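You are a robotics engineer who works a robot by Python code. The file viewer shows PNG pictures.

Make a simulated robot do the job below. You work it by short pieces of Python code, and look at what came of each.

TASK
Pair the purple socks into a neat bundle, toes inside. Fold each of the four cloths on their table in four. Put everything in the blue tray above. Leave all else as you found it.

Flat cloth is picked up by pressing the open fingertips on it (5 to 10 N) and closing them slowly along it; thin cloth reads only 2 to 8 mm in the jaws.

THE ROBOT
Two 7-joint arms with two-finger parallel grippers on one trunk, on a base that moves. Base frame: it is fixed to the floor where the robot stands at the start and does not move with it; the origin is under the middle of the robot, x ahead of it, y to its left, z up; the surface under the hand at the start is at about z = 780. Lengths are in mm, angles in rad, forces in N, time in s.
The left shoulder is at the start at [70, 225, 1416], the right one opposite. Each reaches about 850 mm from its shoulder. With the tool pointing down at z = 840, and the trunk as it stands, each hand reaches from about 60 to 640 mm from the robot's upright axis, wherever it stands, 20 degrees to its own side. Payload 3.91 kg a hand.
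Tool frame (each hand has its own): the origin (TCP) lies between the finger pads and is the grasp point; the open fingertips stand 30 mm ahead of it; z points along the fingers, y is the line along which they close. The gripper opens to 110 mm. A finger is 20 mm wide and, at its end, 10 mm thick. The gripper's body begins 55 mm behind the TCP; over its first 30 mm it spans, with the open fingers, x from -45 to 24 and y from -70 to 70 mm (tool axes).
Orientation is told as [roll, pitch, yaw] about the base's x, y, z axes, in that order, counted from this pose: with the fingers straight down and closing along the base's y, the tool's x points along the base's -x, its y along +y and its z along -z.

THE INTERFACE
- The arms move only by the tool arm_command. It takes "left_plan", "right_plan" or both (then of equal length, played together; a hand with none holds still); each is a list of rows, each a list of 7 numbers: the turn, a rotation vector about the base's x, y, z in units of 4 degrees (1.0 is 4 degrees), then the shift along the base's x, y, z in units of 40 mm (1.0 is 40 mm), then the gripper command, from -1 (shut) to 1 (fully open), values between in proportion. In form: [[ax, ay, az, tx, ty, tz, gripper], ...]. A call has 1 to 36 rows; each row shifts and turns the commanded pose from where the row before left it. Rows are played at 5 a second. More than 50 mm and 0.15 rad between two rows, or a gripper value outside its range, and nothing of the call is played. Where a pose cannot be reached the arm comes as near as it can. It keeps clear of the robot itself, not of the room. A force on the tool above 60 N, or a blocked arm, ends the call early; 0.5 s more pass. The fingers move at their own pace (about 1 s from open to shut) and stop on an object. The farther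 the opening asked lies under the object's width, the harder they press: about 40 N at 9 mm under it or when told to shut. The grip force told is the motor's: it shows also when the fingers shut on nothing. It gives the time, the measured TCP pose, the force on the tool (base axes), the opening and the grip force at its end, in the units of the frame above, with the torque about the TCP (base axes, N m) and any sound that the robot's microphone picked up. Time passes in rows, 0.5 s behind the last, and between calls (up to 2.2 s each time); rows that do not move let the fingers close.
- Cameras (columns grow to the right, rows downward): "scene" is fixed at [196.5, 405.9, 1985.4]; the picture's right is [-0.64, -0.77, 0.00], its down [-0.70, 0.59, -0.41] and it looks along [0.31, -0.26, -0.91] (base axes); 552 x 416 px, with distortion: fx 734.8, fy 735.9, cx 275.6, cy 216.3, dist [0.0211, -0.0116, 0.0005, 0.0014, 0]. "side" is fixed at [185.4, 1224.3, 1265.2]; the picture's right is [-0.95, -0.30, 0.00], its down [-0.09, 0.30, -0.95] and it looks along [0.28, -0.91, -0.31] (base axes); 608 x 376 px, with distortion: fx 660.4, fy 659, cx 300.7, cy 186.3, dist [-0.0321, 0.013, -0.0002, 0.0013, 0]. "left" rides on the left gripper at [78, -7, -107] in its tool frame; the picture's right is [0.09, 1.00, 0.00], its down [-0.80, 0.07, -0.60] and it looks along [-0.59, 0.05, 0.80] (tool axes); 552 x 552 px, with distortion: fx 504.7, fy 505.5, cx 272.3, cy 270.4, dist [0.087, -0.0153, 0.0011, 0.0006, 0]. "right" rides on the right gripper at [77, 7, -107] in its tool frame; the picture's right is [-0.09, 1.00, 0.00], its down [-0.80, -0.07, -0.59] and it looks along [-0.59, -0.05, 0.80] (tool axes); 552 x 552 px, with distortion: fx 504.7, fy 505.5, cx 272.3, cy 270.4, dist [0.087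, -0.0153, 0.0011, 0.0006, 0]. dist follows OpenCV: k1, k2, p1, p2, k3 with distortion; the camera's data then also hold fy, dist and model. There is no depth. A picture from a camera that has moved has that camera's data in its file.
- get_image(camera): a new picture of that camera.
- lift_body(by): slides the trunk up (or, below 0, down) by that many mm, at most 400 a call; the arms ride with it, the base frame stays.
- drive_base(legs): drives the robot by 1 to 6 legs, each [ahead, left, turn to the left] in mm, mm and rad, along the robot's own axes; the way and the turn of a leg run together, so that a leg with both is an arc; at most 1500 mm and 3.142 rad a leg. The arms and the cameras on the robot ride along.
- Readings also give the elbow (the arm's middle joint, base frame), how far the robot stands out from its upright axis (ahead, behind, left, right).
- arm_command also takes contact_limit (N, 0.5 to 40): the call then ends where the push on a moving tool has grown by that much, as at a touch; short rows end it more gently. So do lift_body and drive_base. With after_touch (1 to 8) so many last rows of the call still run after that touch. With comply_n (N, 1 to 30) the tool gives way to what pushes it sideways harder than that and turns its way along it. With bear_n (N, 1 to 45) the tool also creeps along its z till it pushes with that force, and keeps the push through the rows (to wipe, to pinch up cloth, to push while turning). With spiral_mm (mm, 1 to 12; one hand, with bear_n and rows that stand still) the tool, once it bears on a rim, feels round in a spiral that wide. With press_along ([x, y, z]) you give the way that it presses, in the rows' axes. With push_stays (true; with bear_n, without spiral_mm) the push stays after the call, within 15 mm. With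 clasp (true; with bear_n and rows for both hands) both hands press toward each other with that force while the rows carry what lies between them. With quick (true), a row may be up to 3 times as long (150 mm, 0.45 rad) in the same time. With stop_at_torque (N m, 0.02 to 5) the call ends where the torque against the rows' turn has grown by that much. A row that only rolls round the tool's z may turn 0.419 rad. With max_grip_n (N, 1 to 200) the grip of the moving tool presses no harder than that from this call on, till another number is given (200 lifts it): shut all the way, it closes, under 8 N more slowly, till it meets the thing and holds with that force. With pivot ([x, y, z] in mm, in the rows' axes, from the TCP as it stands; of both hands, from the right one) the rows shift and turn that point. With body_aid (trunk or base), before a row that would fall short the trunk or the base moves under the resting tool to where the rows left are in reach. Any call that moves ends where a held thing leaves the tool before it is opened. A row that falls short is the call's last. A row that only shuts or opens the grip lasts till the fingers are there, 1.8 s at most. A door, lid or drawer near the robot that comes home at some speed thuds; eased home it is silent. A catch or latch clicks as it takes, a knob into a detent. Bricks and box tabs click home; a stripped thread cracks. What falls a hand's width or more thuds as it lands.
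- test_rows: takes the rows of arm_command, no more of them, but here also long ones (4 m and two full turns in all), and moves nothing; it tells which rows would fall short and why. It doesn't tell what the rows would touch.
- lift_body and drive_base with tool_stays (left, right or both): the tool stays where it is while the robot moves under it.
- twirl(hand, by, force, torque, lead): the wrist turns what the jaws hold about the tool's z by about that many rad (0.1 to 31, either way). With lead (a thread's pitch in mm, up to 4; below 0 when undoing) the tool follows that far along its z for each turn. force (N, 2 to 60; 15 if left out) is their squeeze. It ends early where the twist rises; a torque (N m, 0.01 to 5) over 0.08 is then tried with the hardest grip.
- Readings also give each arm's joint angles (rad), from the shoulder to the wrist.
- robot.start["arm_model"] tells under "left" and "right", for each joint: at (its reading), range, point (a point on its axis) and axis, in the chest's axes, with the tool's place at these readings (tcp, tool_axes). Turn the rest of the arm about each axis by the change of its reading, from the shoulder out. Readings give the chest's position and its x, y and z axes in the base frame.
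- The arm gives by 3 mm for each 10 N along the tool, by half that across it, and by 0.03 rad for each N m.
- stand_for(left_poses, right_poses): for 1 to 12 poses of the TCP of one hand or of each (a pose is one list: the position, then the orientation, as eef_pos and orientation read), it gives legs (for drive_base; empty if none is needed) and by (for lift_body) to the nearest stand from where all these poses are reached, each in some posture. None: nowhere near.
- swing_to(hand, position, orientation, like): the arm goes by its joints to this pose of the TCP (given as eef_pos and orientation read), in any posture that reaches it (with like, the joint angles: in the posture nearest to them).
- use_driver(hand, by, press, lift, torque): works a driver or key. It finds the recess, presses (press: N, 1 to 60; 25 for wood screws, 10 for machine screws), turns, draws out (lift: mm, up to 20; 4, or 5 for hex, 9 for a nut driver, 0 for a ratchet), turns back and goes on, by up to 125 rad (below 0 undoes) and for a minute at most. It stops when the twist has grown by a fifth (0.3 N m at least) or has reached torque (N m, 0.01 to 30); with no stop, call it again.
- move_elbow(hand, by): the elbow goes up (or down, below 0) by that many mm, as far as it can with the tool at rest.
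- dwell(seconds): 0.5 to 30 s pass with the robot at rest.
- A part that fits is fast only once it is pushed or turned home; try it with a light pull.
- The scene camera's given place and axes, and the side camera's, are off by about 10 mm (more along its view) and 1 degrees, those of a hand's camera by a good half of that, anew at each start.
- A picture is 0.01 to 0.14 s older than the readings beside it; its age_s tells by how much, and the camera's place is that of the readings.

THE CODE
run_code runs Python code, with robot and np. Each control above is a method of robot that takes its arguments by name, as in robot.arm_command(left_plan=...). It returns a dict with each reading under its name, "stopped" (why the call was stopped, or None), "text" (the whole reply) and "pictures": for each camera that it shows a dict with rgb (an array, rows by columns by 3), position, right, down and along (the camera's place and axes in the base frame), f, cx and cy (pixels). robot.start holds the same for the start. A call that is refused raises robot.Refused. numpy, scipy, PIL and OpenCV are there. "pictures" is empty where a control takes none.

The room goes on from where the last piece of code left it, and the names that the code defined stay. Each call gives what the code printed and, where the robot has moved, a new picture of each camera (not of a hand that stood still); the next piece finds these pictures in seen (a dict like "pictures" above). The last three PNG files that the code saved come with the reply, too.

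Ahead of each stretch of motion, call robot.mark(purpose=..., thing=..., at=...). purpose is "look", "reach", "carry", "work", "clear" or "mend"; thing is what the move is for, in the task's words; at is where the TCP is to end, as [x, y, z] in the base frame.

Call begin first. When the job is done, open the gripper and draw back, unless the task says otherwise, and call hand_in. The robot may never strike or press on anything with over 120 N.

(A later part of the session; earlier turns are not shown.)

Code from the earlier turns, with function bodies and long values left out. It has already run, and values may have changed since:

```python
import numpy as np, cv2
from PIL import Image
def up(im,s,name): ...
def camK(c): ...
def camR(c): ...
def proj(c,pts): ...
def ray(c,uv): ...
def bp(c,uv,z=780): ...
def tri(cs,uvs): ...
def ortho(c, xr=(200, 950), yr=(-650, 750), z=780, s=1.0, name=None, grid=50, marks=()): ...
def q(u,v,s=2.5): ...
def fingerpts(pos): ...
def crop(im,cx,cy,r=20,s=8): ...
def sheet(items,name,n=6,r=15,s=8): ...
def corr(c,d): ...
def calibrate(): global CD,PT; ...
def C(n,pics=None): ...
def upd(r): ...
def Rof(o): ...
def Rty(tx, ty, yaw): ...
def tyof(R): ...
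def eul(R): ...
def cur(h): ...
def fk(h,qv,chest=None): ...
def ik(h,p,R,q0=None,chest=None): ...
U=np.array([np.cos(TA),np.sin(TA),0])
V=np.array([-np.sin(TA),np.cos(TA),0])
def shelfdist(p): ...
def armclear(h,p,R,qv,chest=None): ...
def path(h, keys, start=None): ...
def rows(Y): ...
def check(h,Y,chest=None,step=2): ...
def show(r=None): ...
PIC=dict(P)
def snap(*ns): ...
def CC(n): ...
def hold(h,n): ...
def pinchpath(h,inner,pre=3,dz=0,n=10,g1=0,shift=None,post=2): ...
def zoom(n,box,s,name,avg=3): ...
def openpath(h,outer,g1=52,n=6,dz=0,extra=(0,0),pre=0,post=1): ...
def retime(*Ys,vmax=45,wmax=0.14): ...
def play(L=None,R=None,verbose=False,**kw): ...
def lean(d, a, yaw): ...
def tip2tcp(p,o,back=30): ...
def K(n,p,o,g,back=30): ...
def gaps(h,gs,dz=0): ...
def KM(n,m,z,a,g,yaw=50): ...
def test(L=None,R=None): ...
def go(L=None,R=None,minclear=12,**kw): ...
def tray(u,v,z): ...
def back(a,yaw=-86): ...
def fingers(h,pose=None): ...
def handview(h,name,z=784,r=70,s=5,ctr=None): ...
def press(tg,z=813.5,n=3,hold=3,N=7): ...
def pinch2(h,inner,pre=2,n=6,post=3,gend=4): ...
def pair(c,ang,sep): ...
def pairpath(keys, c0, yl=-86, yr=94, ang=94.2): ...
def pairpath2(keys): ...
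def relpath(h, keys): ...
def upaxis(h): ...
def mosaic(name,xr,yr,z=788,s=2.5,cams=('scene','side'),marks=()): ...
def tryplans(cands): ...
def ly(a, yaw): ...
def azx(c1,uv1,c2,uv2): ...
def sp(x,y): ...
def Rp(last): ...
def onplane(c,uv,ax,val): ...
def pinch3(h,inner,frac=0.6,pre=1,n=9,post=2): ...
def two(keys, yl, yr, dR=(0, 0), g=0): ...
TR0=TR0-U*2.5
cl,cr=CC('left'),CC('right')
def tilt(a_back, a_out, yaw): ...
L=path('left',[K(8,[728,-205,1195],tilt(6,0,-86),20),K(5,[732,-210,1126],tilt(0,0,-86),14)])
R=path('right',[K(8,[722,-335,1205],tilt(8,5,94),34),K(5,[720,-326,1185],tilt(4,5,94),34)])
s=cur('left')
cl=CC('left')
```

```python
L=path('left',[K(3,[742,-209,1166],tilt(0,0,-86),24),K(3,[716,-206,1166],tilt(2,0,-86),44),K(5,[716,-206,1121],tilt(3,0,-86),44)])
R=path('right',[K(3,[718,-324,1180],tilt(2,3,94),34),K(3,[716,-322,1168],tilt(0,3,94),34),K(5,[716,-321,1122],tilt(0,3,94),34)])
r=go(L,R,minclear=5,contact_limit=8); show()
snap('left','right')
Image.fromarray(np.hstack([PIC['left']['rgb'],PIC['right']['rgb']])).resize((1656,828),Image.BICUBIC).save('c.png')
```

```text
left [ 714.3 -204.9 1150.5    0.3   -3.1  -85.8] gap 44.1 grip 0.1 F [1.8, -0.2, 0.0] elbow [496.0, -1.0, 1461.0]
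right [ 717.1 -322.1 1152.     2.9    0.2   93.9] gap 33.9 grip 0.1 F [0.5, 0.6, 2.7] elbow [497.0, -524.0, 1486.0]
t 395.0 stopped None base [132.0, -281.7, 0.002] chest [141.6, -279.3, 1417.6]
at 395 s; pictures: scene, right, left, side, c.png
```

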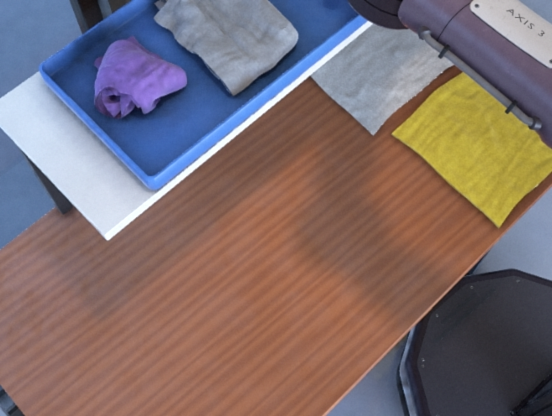

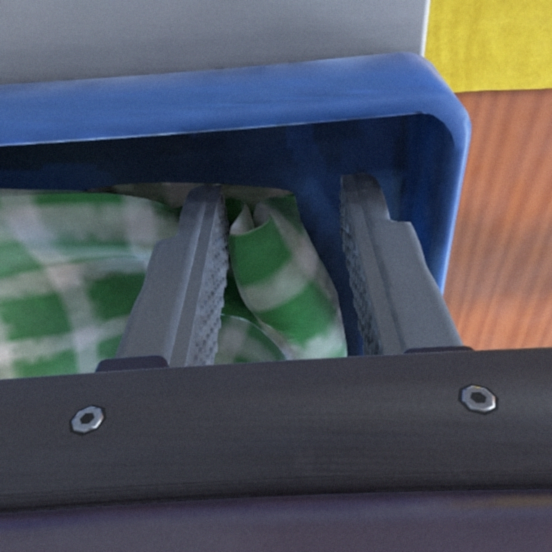

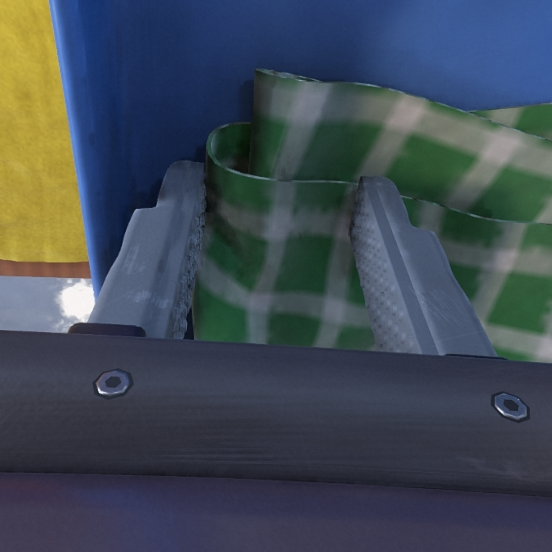

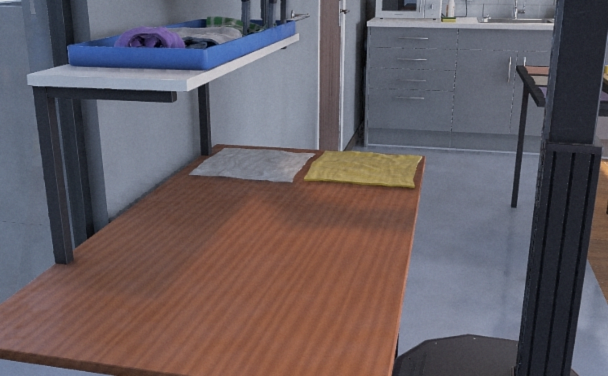

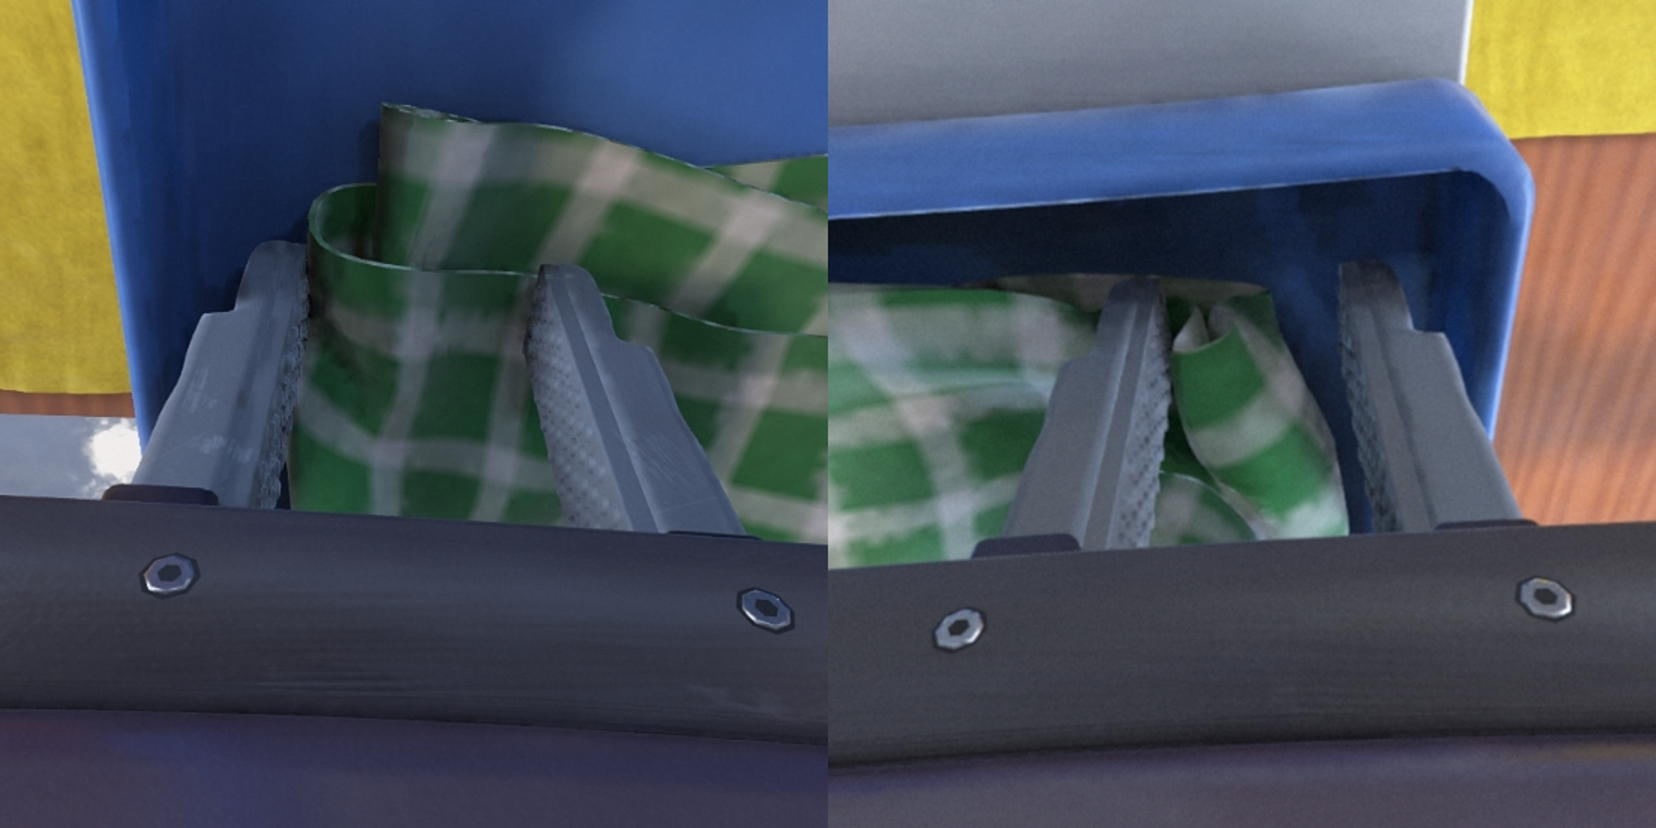

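```python
L=pinch3('left',U,frac=0.7,pre=2,n=9); R=pinch3('right',U,frac=0.4,pre=2,n=9)
play(L,R,bear_n=5); show()
snap('left','right')
Image.fromarray(np.hstack([PIC['left']['rgb'],PIC['right']['rgb']])).resize((1656,828),Image.BICUBIC).save('c.png')
```

```text
left [ 727.2 -205.6 1152.9   -0.1   -3.1  -86.1] gap 7.0 grip 19.0 F [-1.8, -3.1, 8.3] elbow [498.0, -13.1, 1459.0]
right [ 721.5 -320.3 1151.5    3.2    0.3   94.2] gap 10.1 grip 22.2 F [-1.5, 2.4, 6.6] elbow [498.0, -517.0, 1482.0]
t 398.9 stopped None base [132.0, -281.7, 0.002] chest [138.4, -279.5, 1417.7]
at 399 s; pictures: scene, right, left, side, c.png
```

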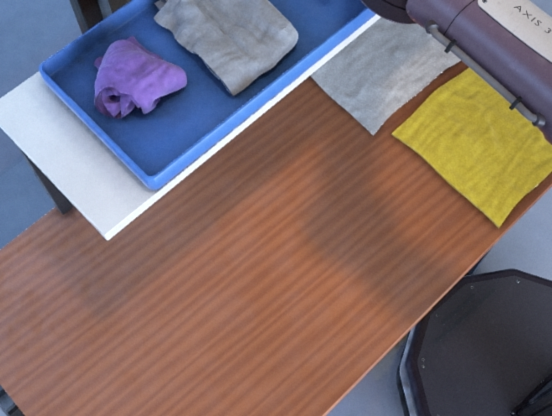

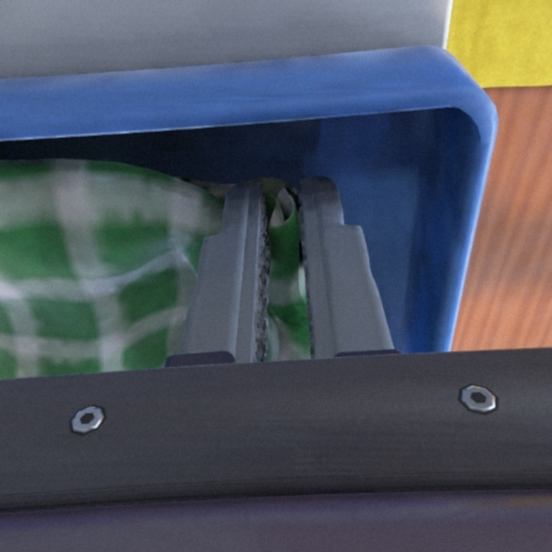

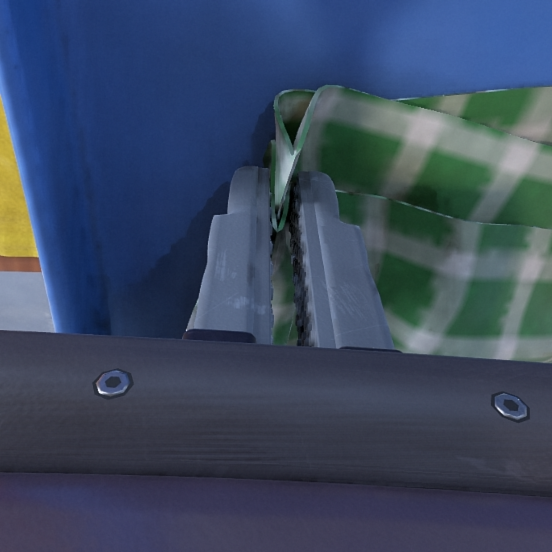

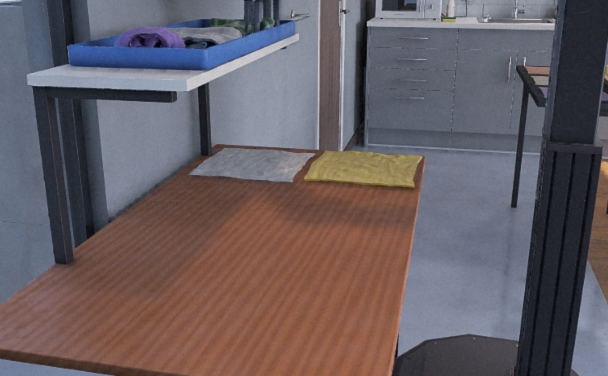

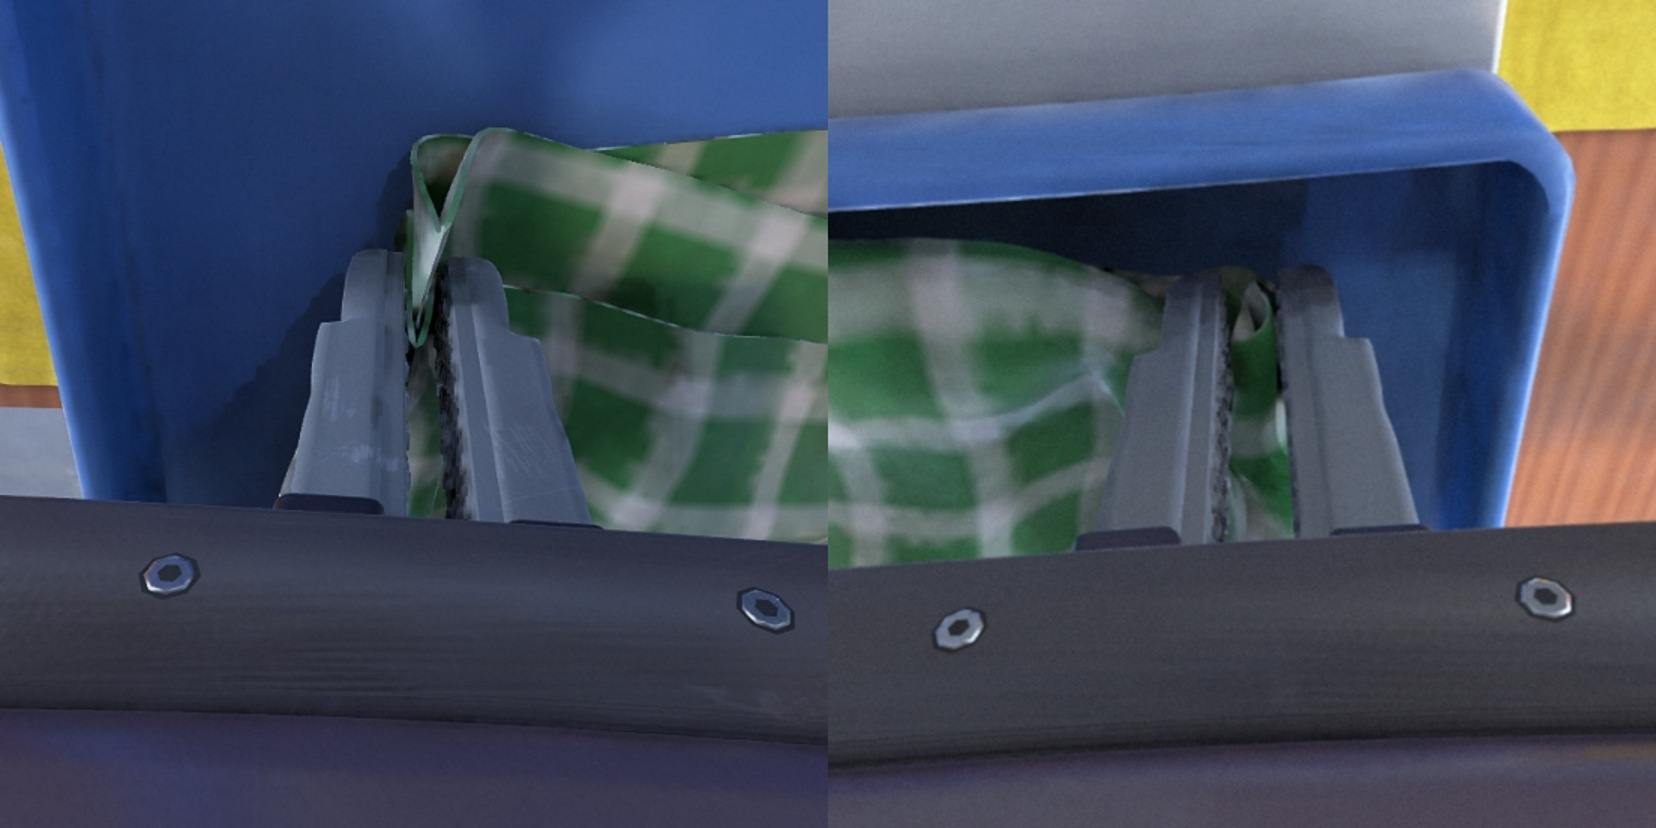

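```python
def twoT(keys,g=0,ao=3):
    # keys: n, u, vcentre, z, sep, lean back, dz right
    kl=[K(n,tray(u,v-s/2,z),tilt(a,0,-86),g) for n,u,v,z,s,a,d in keys]
    kr=[K(n,tray(u,v+s/2,z+d),tilt(a,ao,94),g) for n,u,v,z,s,a,d in keys]
    return path('left',kl),path('right',kr)
for h in('left','right'):
    p=cur(h)[:3]+30*Rty(*cur(h)[3:6])[:,2]-TR0; print(h,p@U,-p@V)
L,R=twoT([(3,58,517,1160,120,3,0),(6,50,512,1260,128,12,4),(8,-55,508,1310,130,25,6)])
print(test(L,R))
robot.mark(purpose='mend',thing='green checked cloth (hang it out flat)',at=[605,-260,1337])
go(L,R,minclear=5,max_grip_n=25); show()
snap('left','right')
Image.fromarray(np.hstack([PIC['left']['rgb'],PIC['right']['rgb']])).resize((1656,828),Image.BICUBIC).save('c.png'); zoom('side',(230,0,390,70),7,'a.png',avg=2); zoom('scene',(370,0,470,70),9,'b.png',avg=1)
```

```text
left 61.70612103545661 461.2144956312224
right 45.94281219387267 573.3511875151944
every row is in reach
left [ 598.3 -198.6 1335.1    1.4  -24.9  -86.1] gap 4.3 grip 22.5 F [1.1, -11.7, 2.3] elbow [381.0, 60.0, 1631.0]
right [ 607.7 -326.2 1341.2    5.2  -24.6   94.1] gap 3.1 grip 24.7 F [-0.8, 10.9, -0.7] elbow [403.0, -622.0, 1609.0]
t 402.8 stopped None base [132.0, -281.7, 0.002] chest [137.5, -279.2, 1417.0]
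at 405 s; pictures: scene, right, left, side, c.png, a.png, b.png
```

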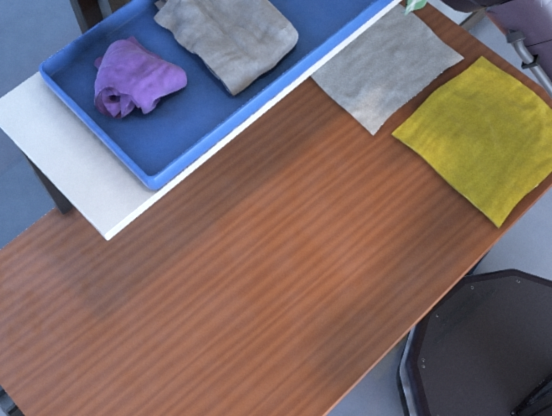

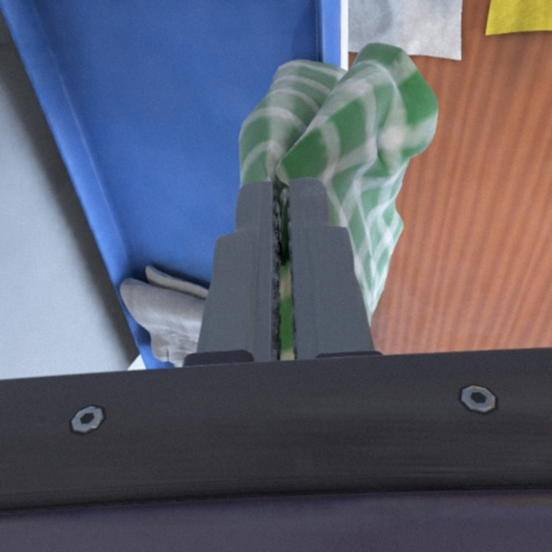

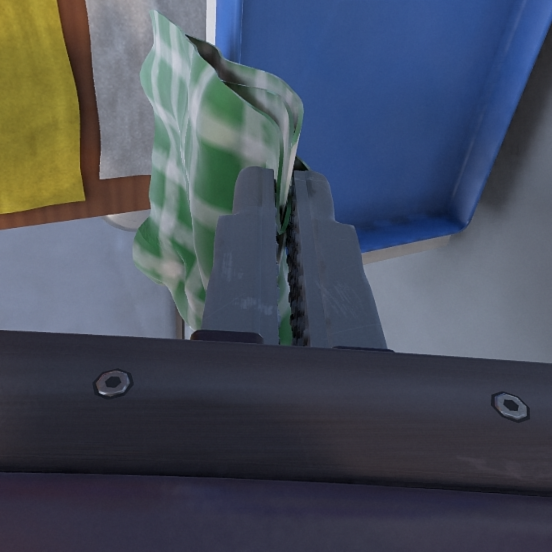

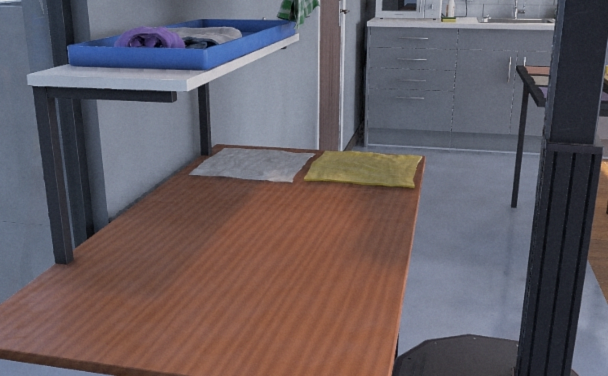

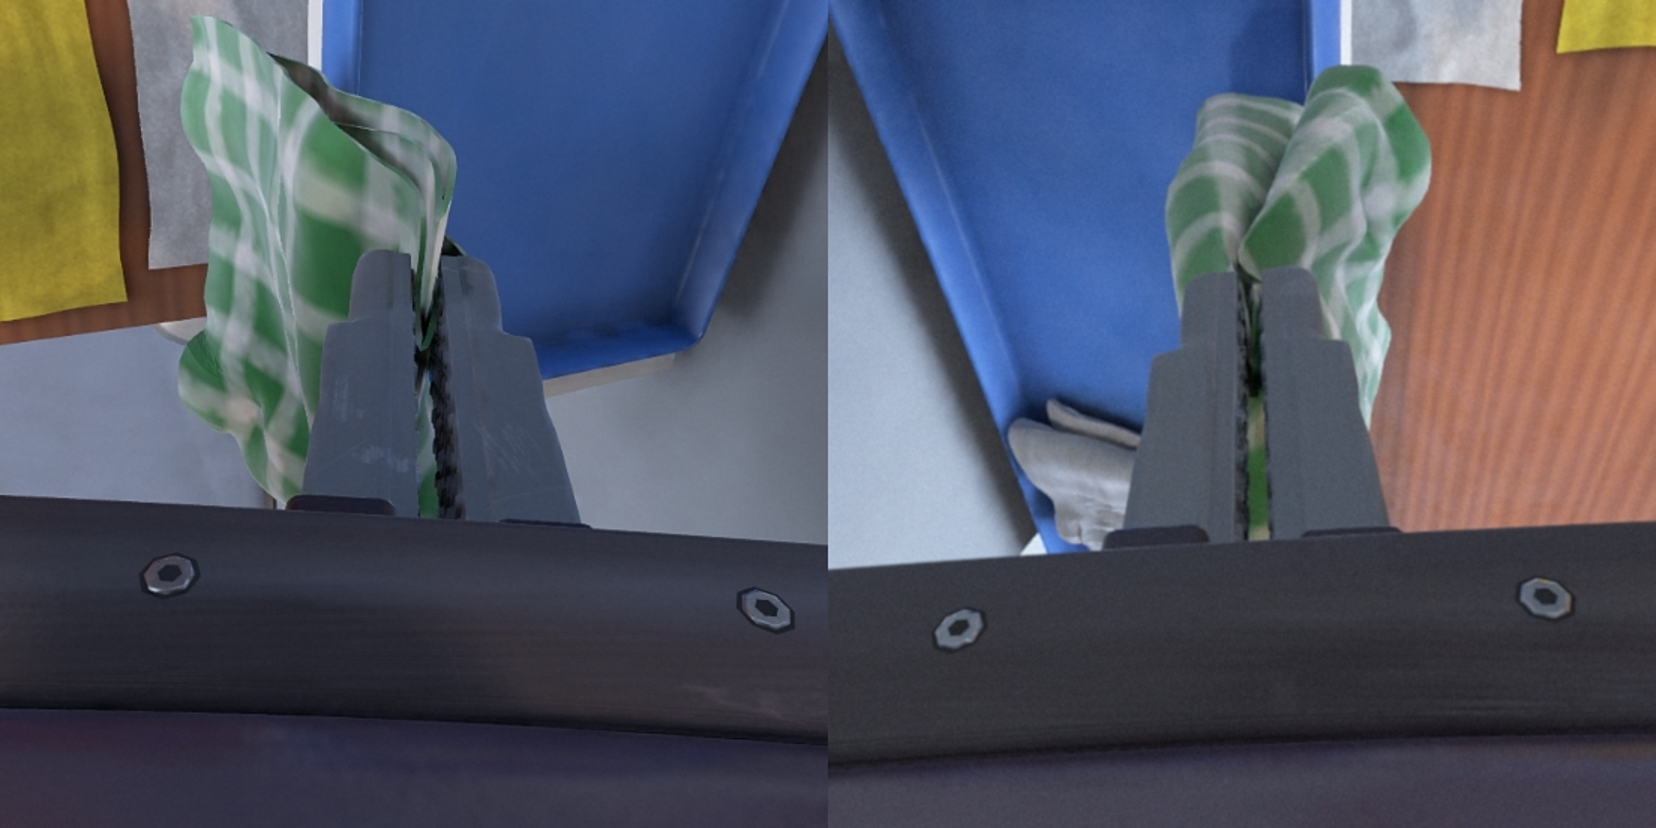

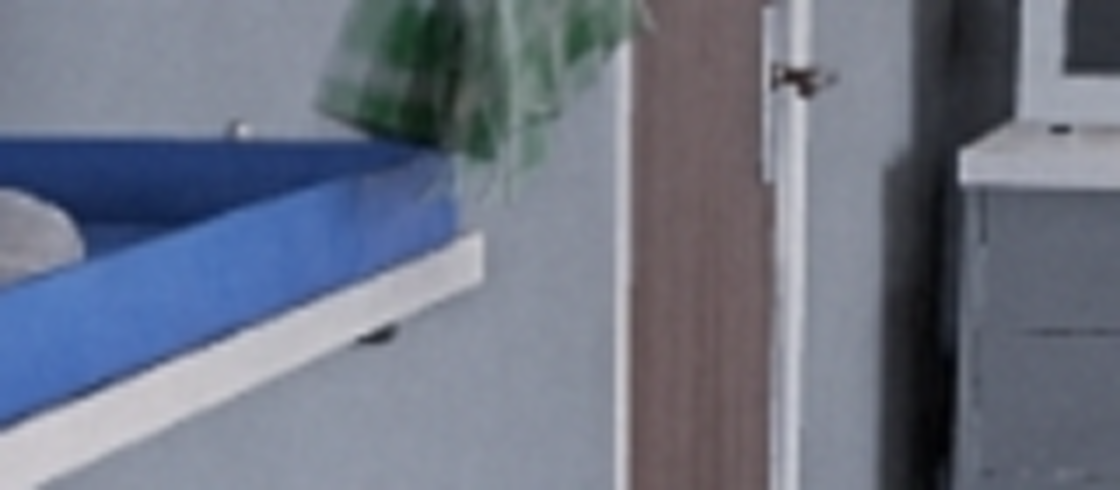

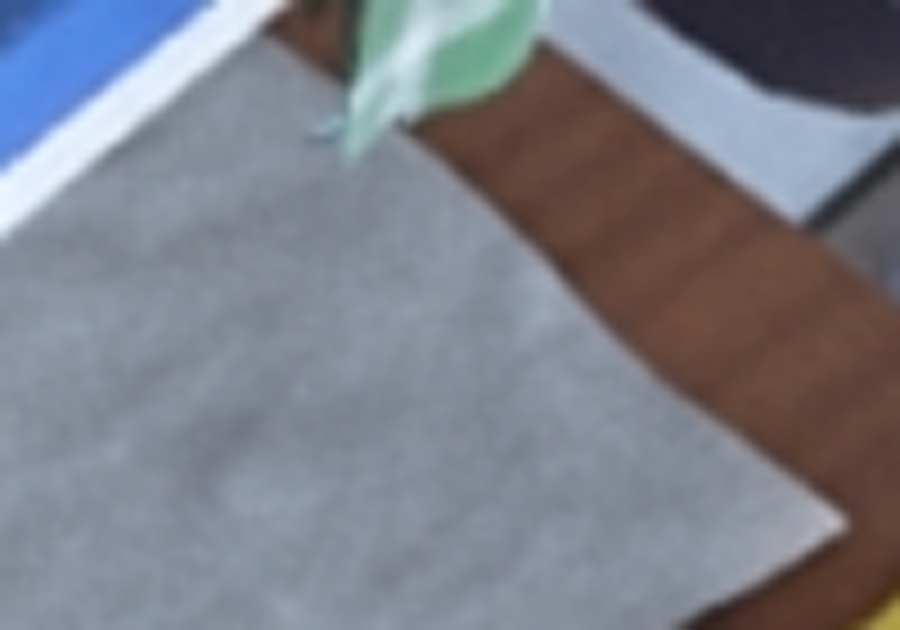

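```python
L,R=twoT([(4,-78,506,1265,124,24,4),(5,-45,506,1190,124,22,3),(5,50,506,1166,124,20,2),(5,140,506,1152,124,20,0),(4,203,506,1138,124,20,0)])
print(test(L,R)); check('left',L); check('right',R)
robot.mark(purpose='mend',thing='green checked cloth (lay it in the tray again)',at=[865,-240,1166])
go(L,R,minclear=5); show()
snap('left','right')
Image.fromarray(np.hstack([PIC['left']['rgb'],PIC['right']['rgb']])).resize((1656,828),Image.BICUBIC).save('c.png'); zoom('side',(170,0,330,70),7,'a.png',avg=3)
```

```text
left hand would fall short: row 23 (row 23: the arm would meet the other arm; short by 9.0 mm and 0.0 rad; another posture of the arm reaches the last pose; with body_aid the robot looks for a place from which the rows are in reach)
left ik err max 0.0 shelf clearance [242, 232, 211, 178, 141, 118, 96, 71, 61, 59, 68, 67, 64] q [ 1.81 -0.04 -2.44  0.74 -0.86  0.5   1.08]
right ik err max 0.0 shelf clearance [247, 237, 215, 182, 145, 121, 99, 74, 62, 60, 69, 68, 64] q [ 1.7  -0.24 -2.5   0.44 -0.81  0.67  1.  ]
Traceback (most recent call last):
  File "code139", line 5, in <module>
    go(L,R,minclear=5); show()
    ~~^^^^^^^^^^^^^^^^
  File "code24", line 11, in go
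    if 'every row is in reach' not in t or 'short' in t: raise RuntimeError(t)
                                                         ^^^^^^^^^^^^^^^^^^^^^
RuntimeError: left hand would fall short: row 23 (row 23: the arm would meet the other arm; short by 9.0 mm and 0.0 rad; another posture of the arm reaches the last pose; with body_aid the robot looks for a place from which the rows are in reach)
at 406 s; pictures: scene, side
```

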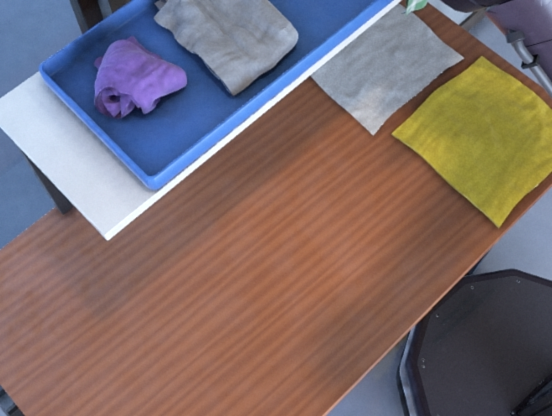

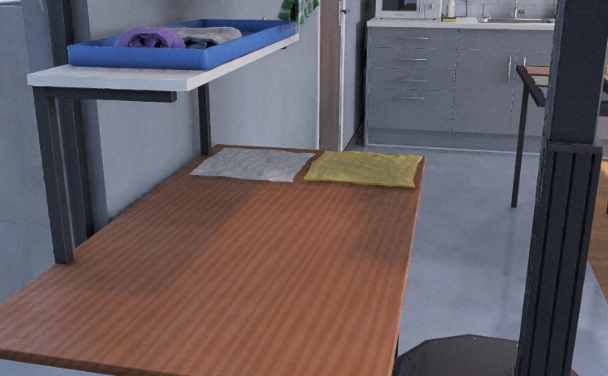

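```python
def twoT(keys,g=0,aoL=0,aoR=3):
    kl=[K(n,tray(u,v-s/2,z),tilt(a,aoL,-86),g) for n,u,v,z,s,a,d in keys]
    kr=[K(n,tray(u,v+s/2,z+d),tilt(a,aoR,94),g) for n,u,v,z,s,a,d in keys]
    return path('left',kl),path('right',kr)
L,R=twoT([(4,-78,506,1265,124,24,4),(5,-45,506,1190,124,22,3),(5,50,506,1166,124,20,2),(5,140,506,1152,124,20,0),(4,203,506,1138,124,20,0)],aoL=6,aoR=8)
print(test(L,R))
go(L,R,minclear=5); show()
snap('left','right')
Image.fromarray(np.hstack([PIC['left']['rgb'],PIC['right']['rgb']])).resize((1656,828),Image.BICUBIC).save('c.png'); zoom('side',(170,0,330,70),7,'a.png',avg=3)
```

```text
every row is in reach
left [ 859.8 -174.4 1164.8   -4.   -20.1  -86.2] gap 4.3 grip 22.9 F [1.2, -5.3, -1.1] elbow [499.0, -40.0, 1472.0]
right [ 870.6 -305.1 1165.2    8.6  -19.6   93.8] gap 3.1 grip 24.3 F [-2.9, 6.4, 2.2] elbow [499.0, -454.0, 1449.0]
t 411.5 stopped None base [132.0, -281.7, 0.002] chest [142.7, -278.7, 1417.5]
at 412 s; pictures: scene, right, left, side, c.png, a.png
```

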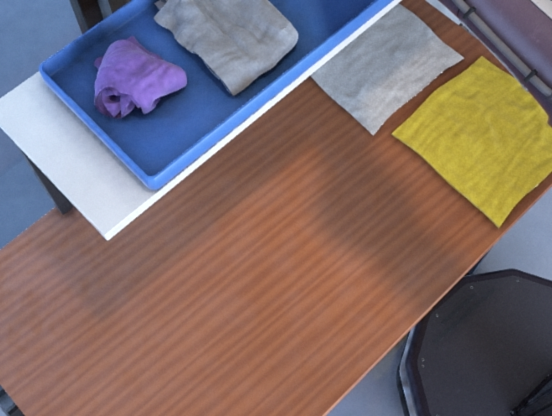

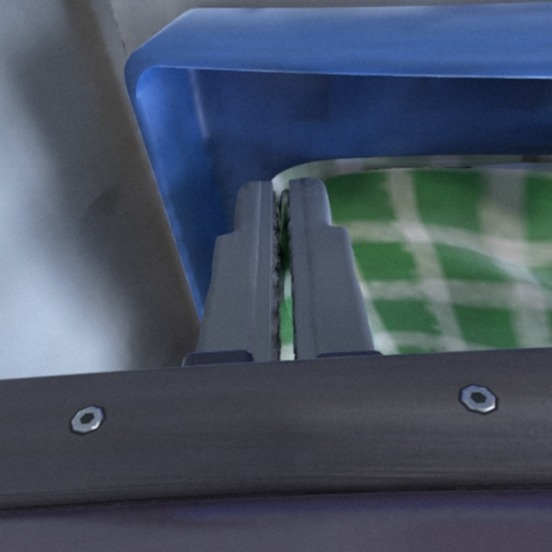

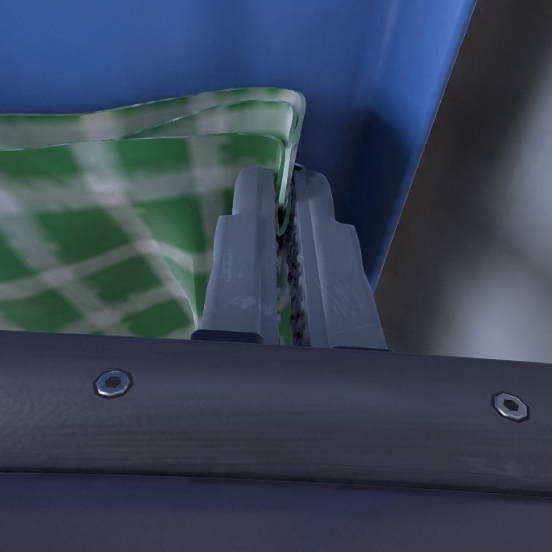

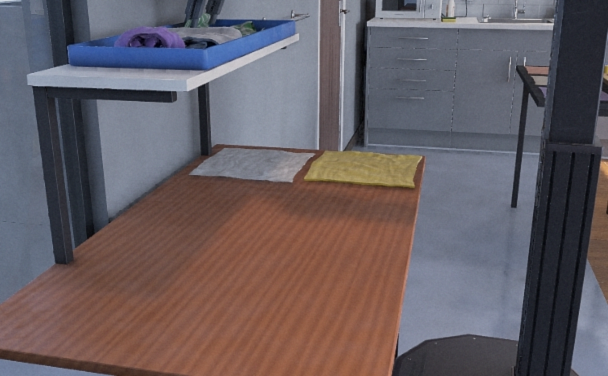

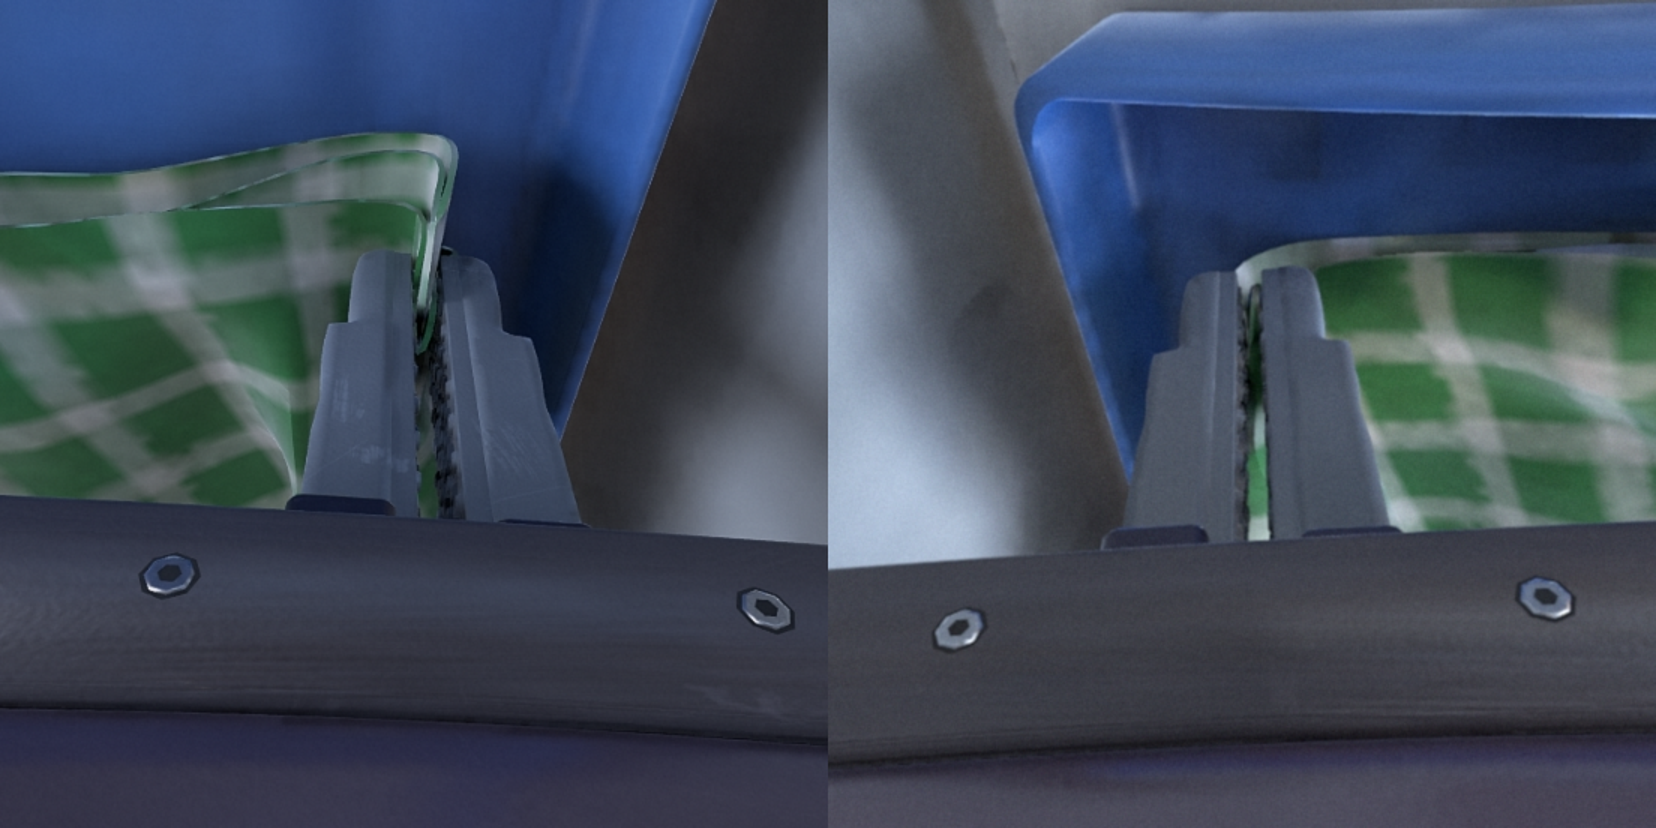

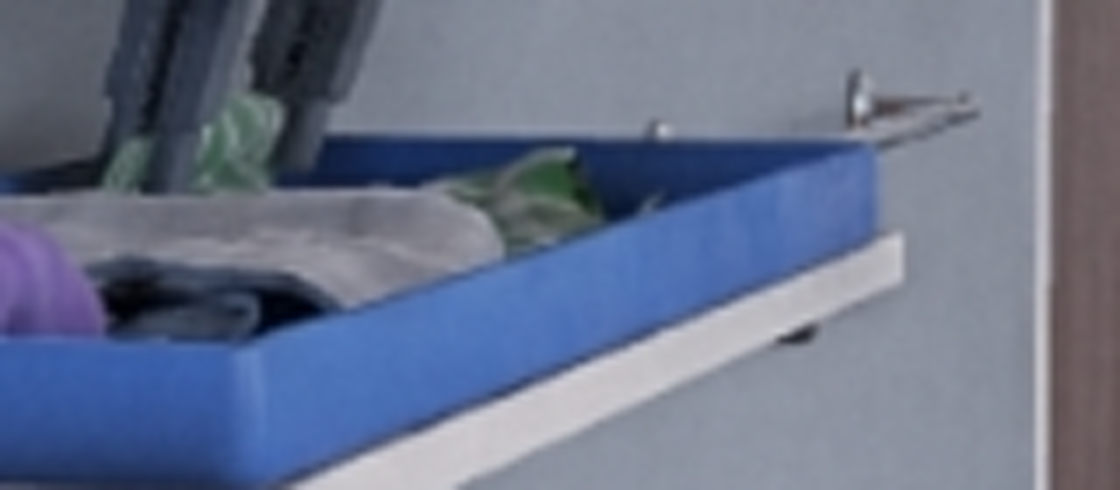

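```python
robot.mark(purpose='clear',thing='green checked cloth',at=[670,-170,1310])
def kk(h,n,u,v,z,a,ao,g): return K(n,tray(u,v,z),tilt(a,ao,-86 if h=='left' else 94),g)
L=path('left',[kk('left',2,205,446,1133,20,6,0),kk('left',3,207,445,1133,20,6,18),kk('left',4,213,443,1178,22,6,18),kk('left',8,30,425,1290,30,0,30)])
R=path('right',[kk('right',2,205,567,1133,20,8,0),kk('right',3,207,568,1133,20,8,18),kk('right',4,213,570,1178,22,8,18),kk('right',8,30,600,1280,30,0,30)])
print(test(L,R))
go(L,R,minclear=5,max_grip_n=200); show()
snap('left','right')
Image.fromarray(np.hstack([PIC['left']['rgb'],PIC['right']['rgb']])).resize((1656,828),Image.BICUBIC).save('c.png'); zoom('side',(170,0,330,70),7,'a.png',avg=3)
ims=[]
for h in('left','right'):
    ortho(CC(h),xr=(650,930),yr=(-370,-130),z=1124,s=3,name='b.png',grid=20); ims.append(np.array(Image.open('b.png')))
Image.fromarray(np.hstack(ims)).save('b.png')
```

```text
every row is in reach
left [ 676.6 -171.7 1317.4    2.9  -30.3  -85.6] gap 30.0 grip 0.2 F [-1.2, -0.5, 0.1] elbow [416.0, 71.0, 1590.0]
right [ 688.  -351.9 1307.1    2.   -30.    93.8] gap 30.0 grip 0.1 F [-0.7, 1.4, 0.7] elbow [433.0, -619.0, 1576.0]
t 421.1 stopped None base [132.0, -281.7, 0.002] chest [138.8, -279.5, 1417.6]
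at 421 s; pictures: scene, right, left, side, c.png, a.png, b.png
```

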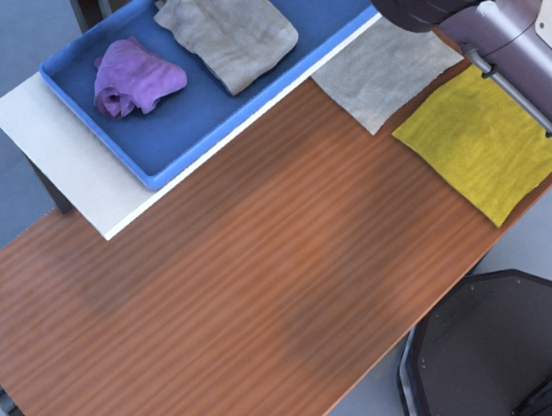

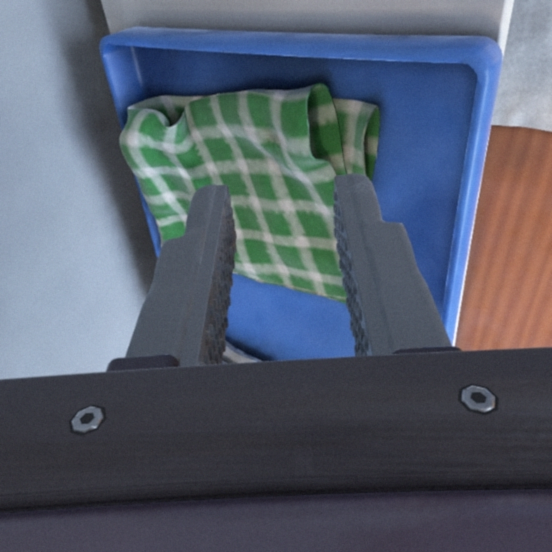

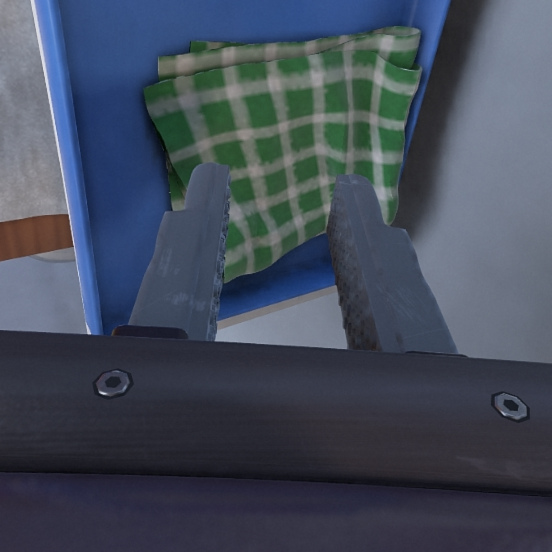

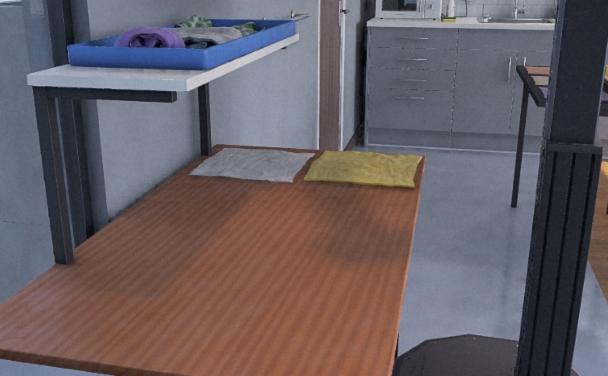

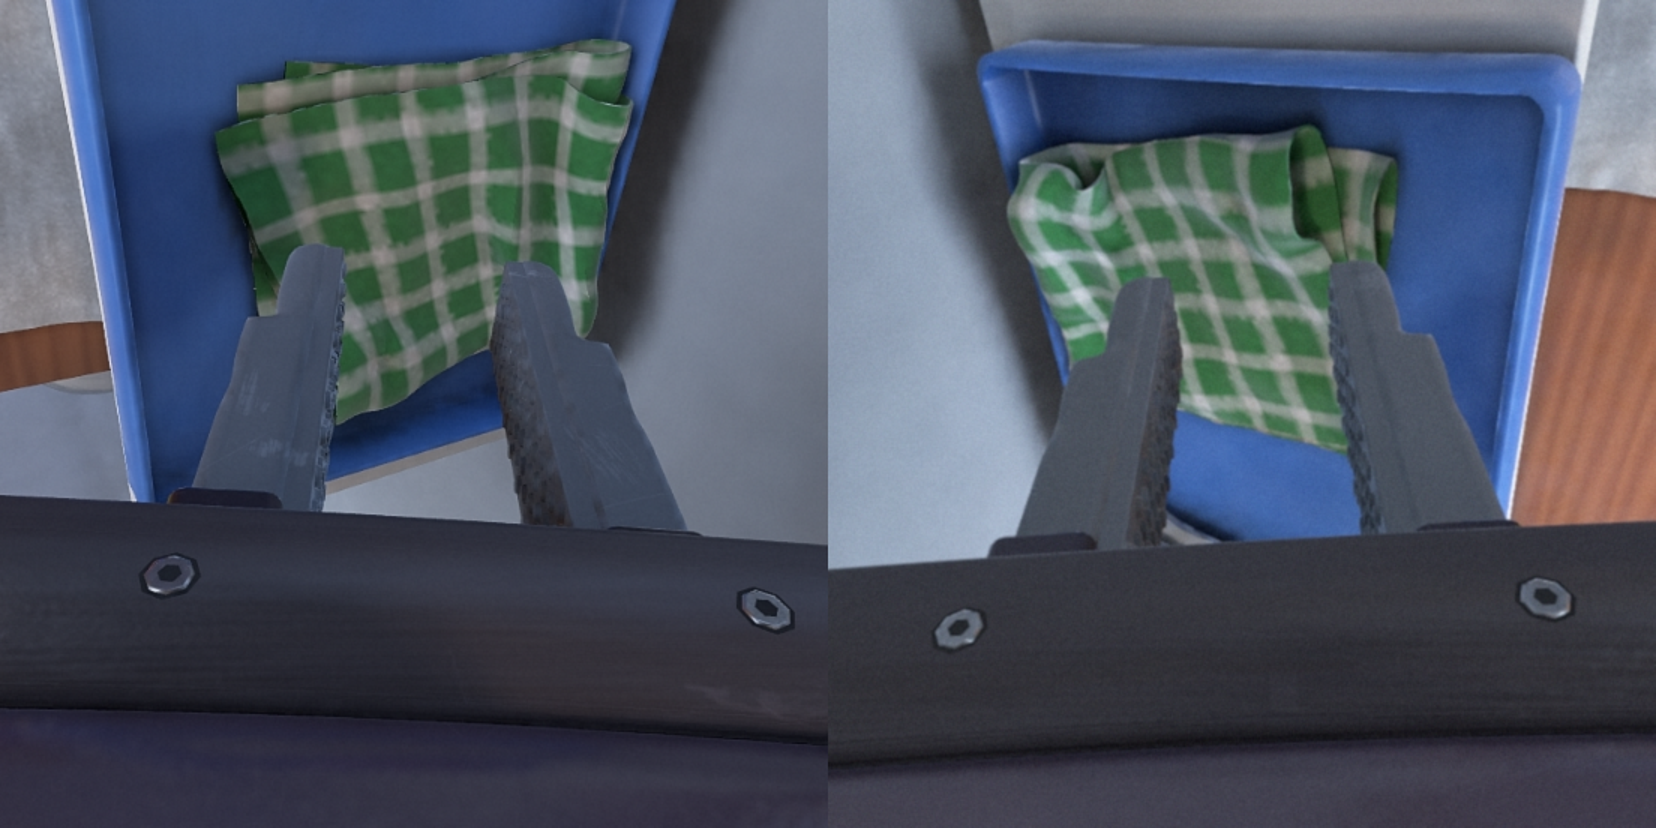

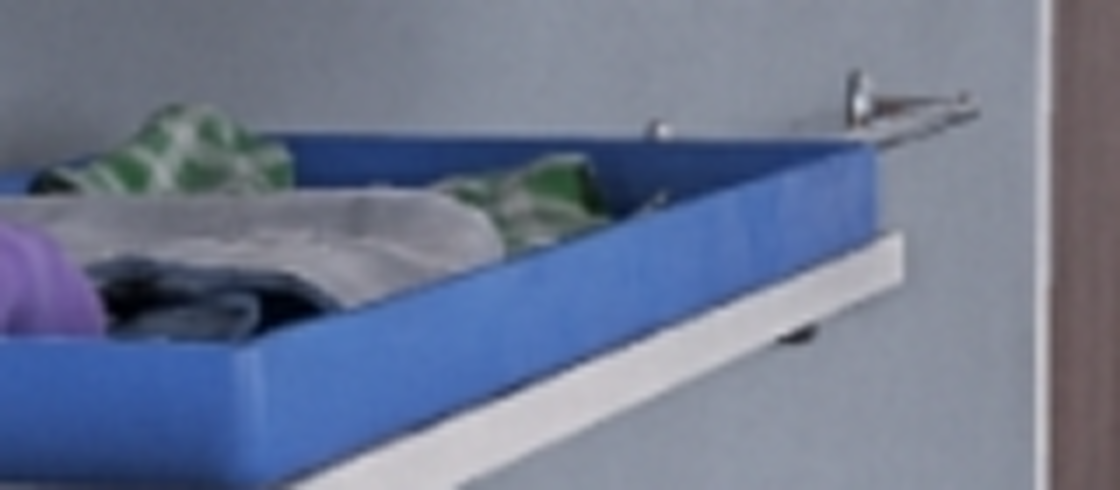

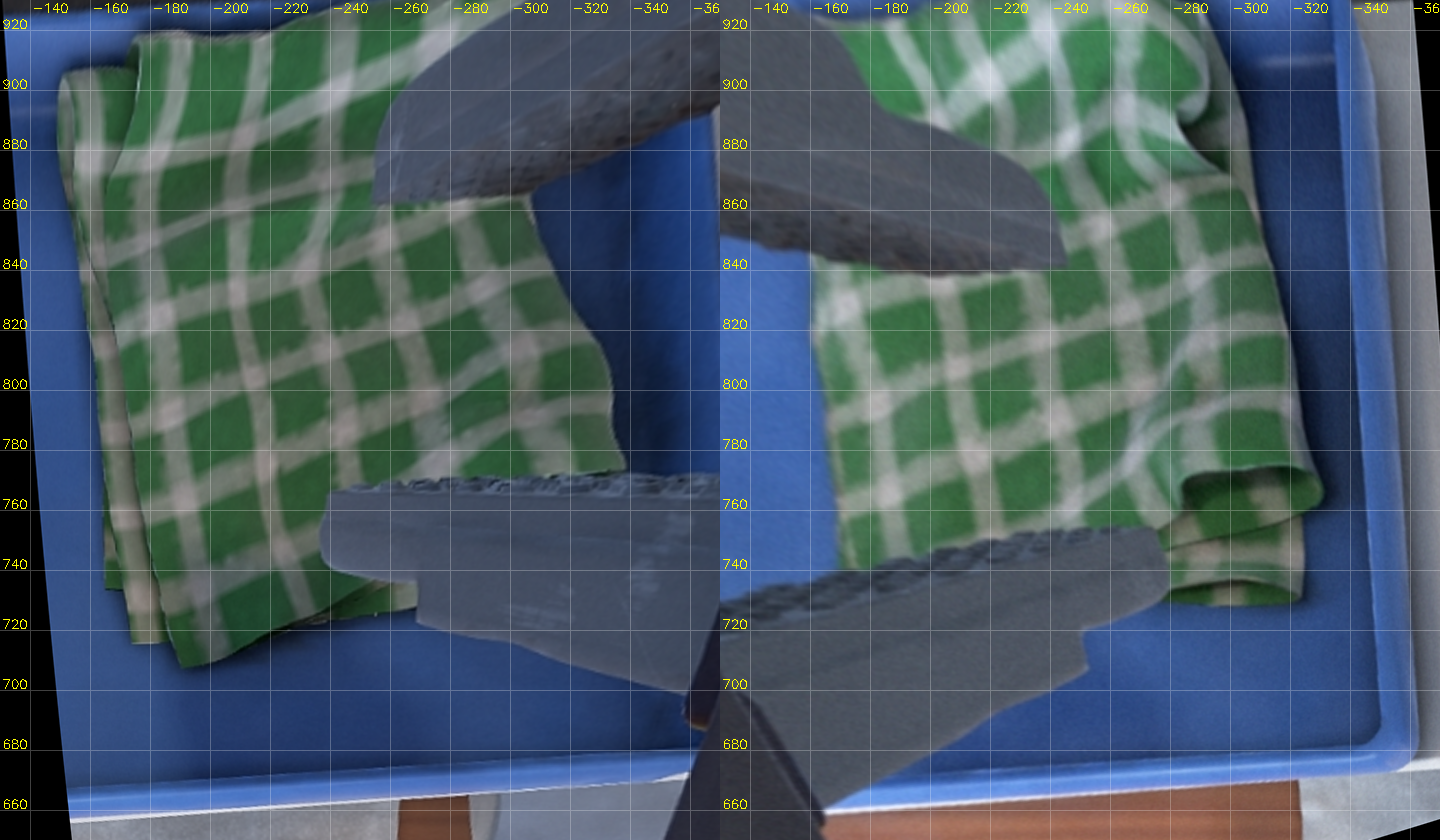

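```python
robot.mark(purpose='mend',thing='green checked cloth (slide off the back wall)',at=[760,-228,1152])
L=path('left',[K(6,[780,-222,1170],tilt(8,4,-86),12),K(3,[790,-228,1126],tilt(0,4,-86),12)])
go(L,None,minclear=5)
s=cur('left')
r=play(path('left',[(2,s[0],s[1],1152,*s[3:6],12),(2,s[0],s[1],1152,*s[3:6],12),(5,s[0]-27,s[1]-3,1152,*s[3:6],12)]),None,bear_n=4); show()
zoom('right',(0,0,552,400),2,'c.png'); zoom('side',(170,0,330,70),7,'a.png',avg=3)
```

```text
left [ 765.3 -227.1 1148.7   -4.    -0.4  -85.9] gap 10.9 grip 0.2 F [1.0, -0.6, 3.0] elbow [499.0, -72.0, 1468.0]
right [ 688.2 -352.2 1306.8    2.   -30.    93.8] gap 30.0 grip 0.0 F [-0.6, 1.4, 0.8] elbow [432.0, -619.0, 1576.0]
t 426.3 stopped None base [132.0, -281.7, 0.002] chest [140.1, -279.8, 1417.0]
at 426 s; pictures: scene, left, side, c.png, a.png
```

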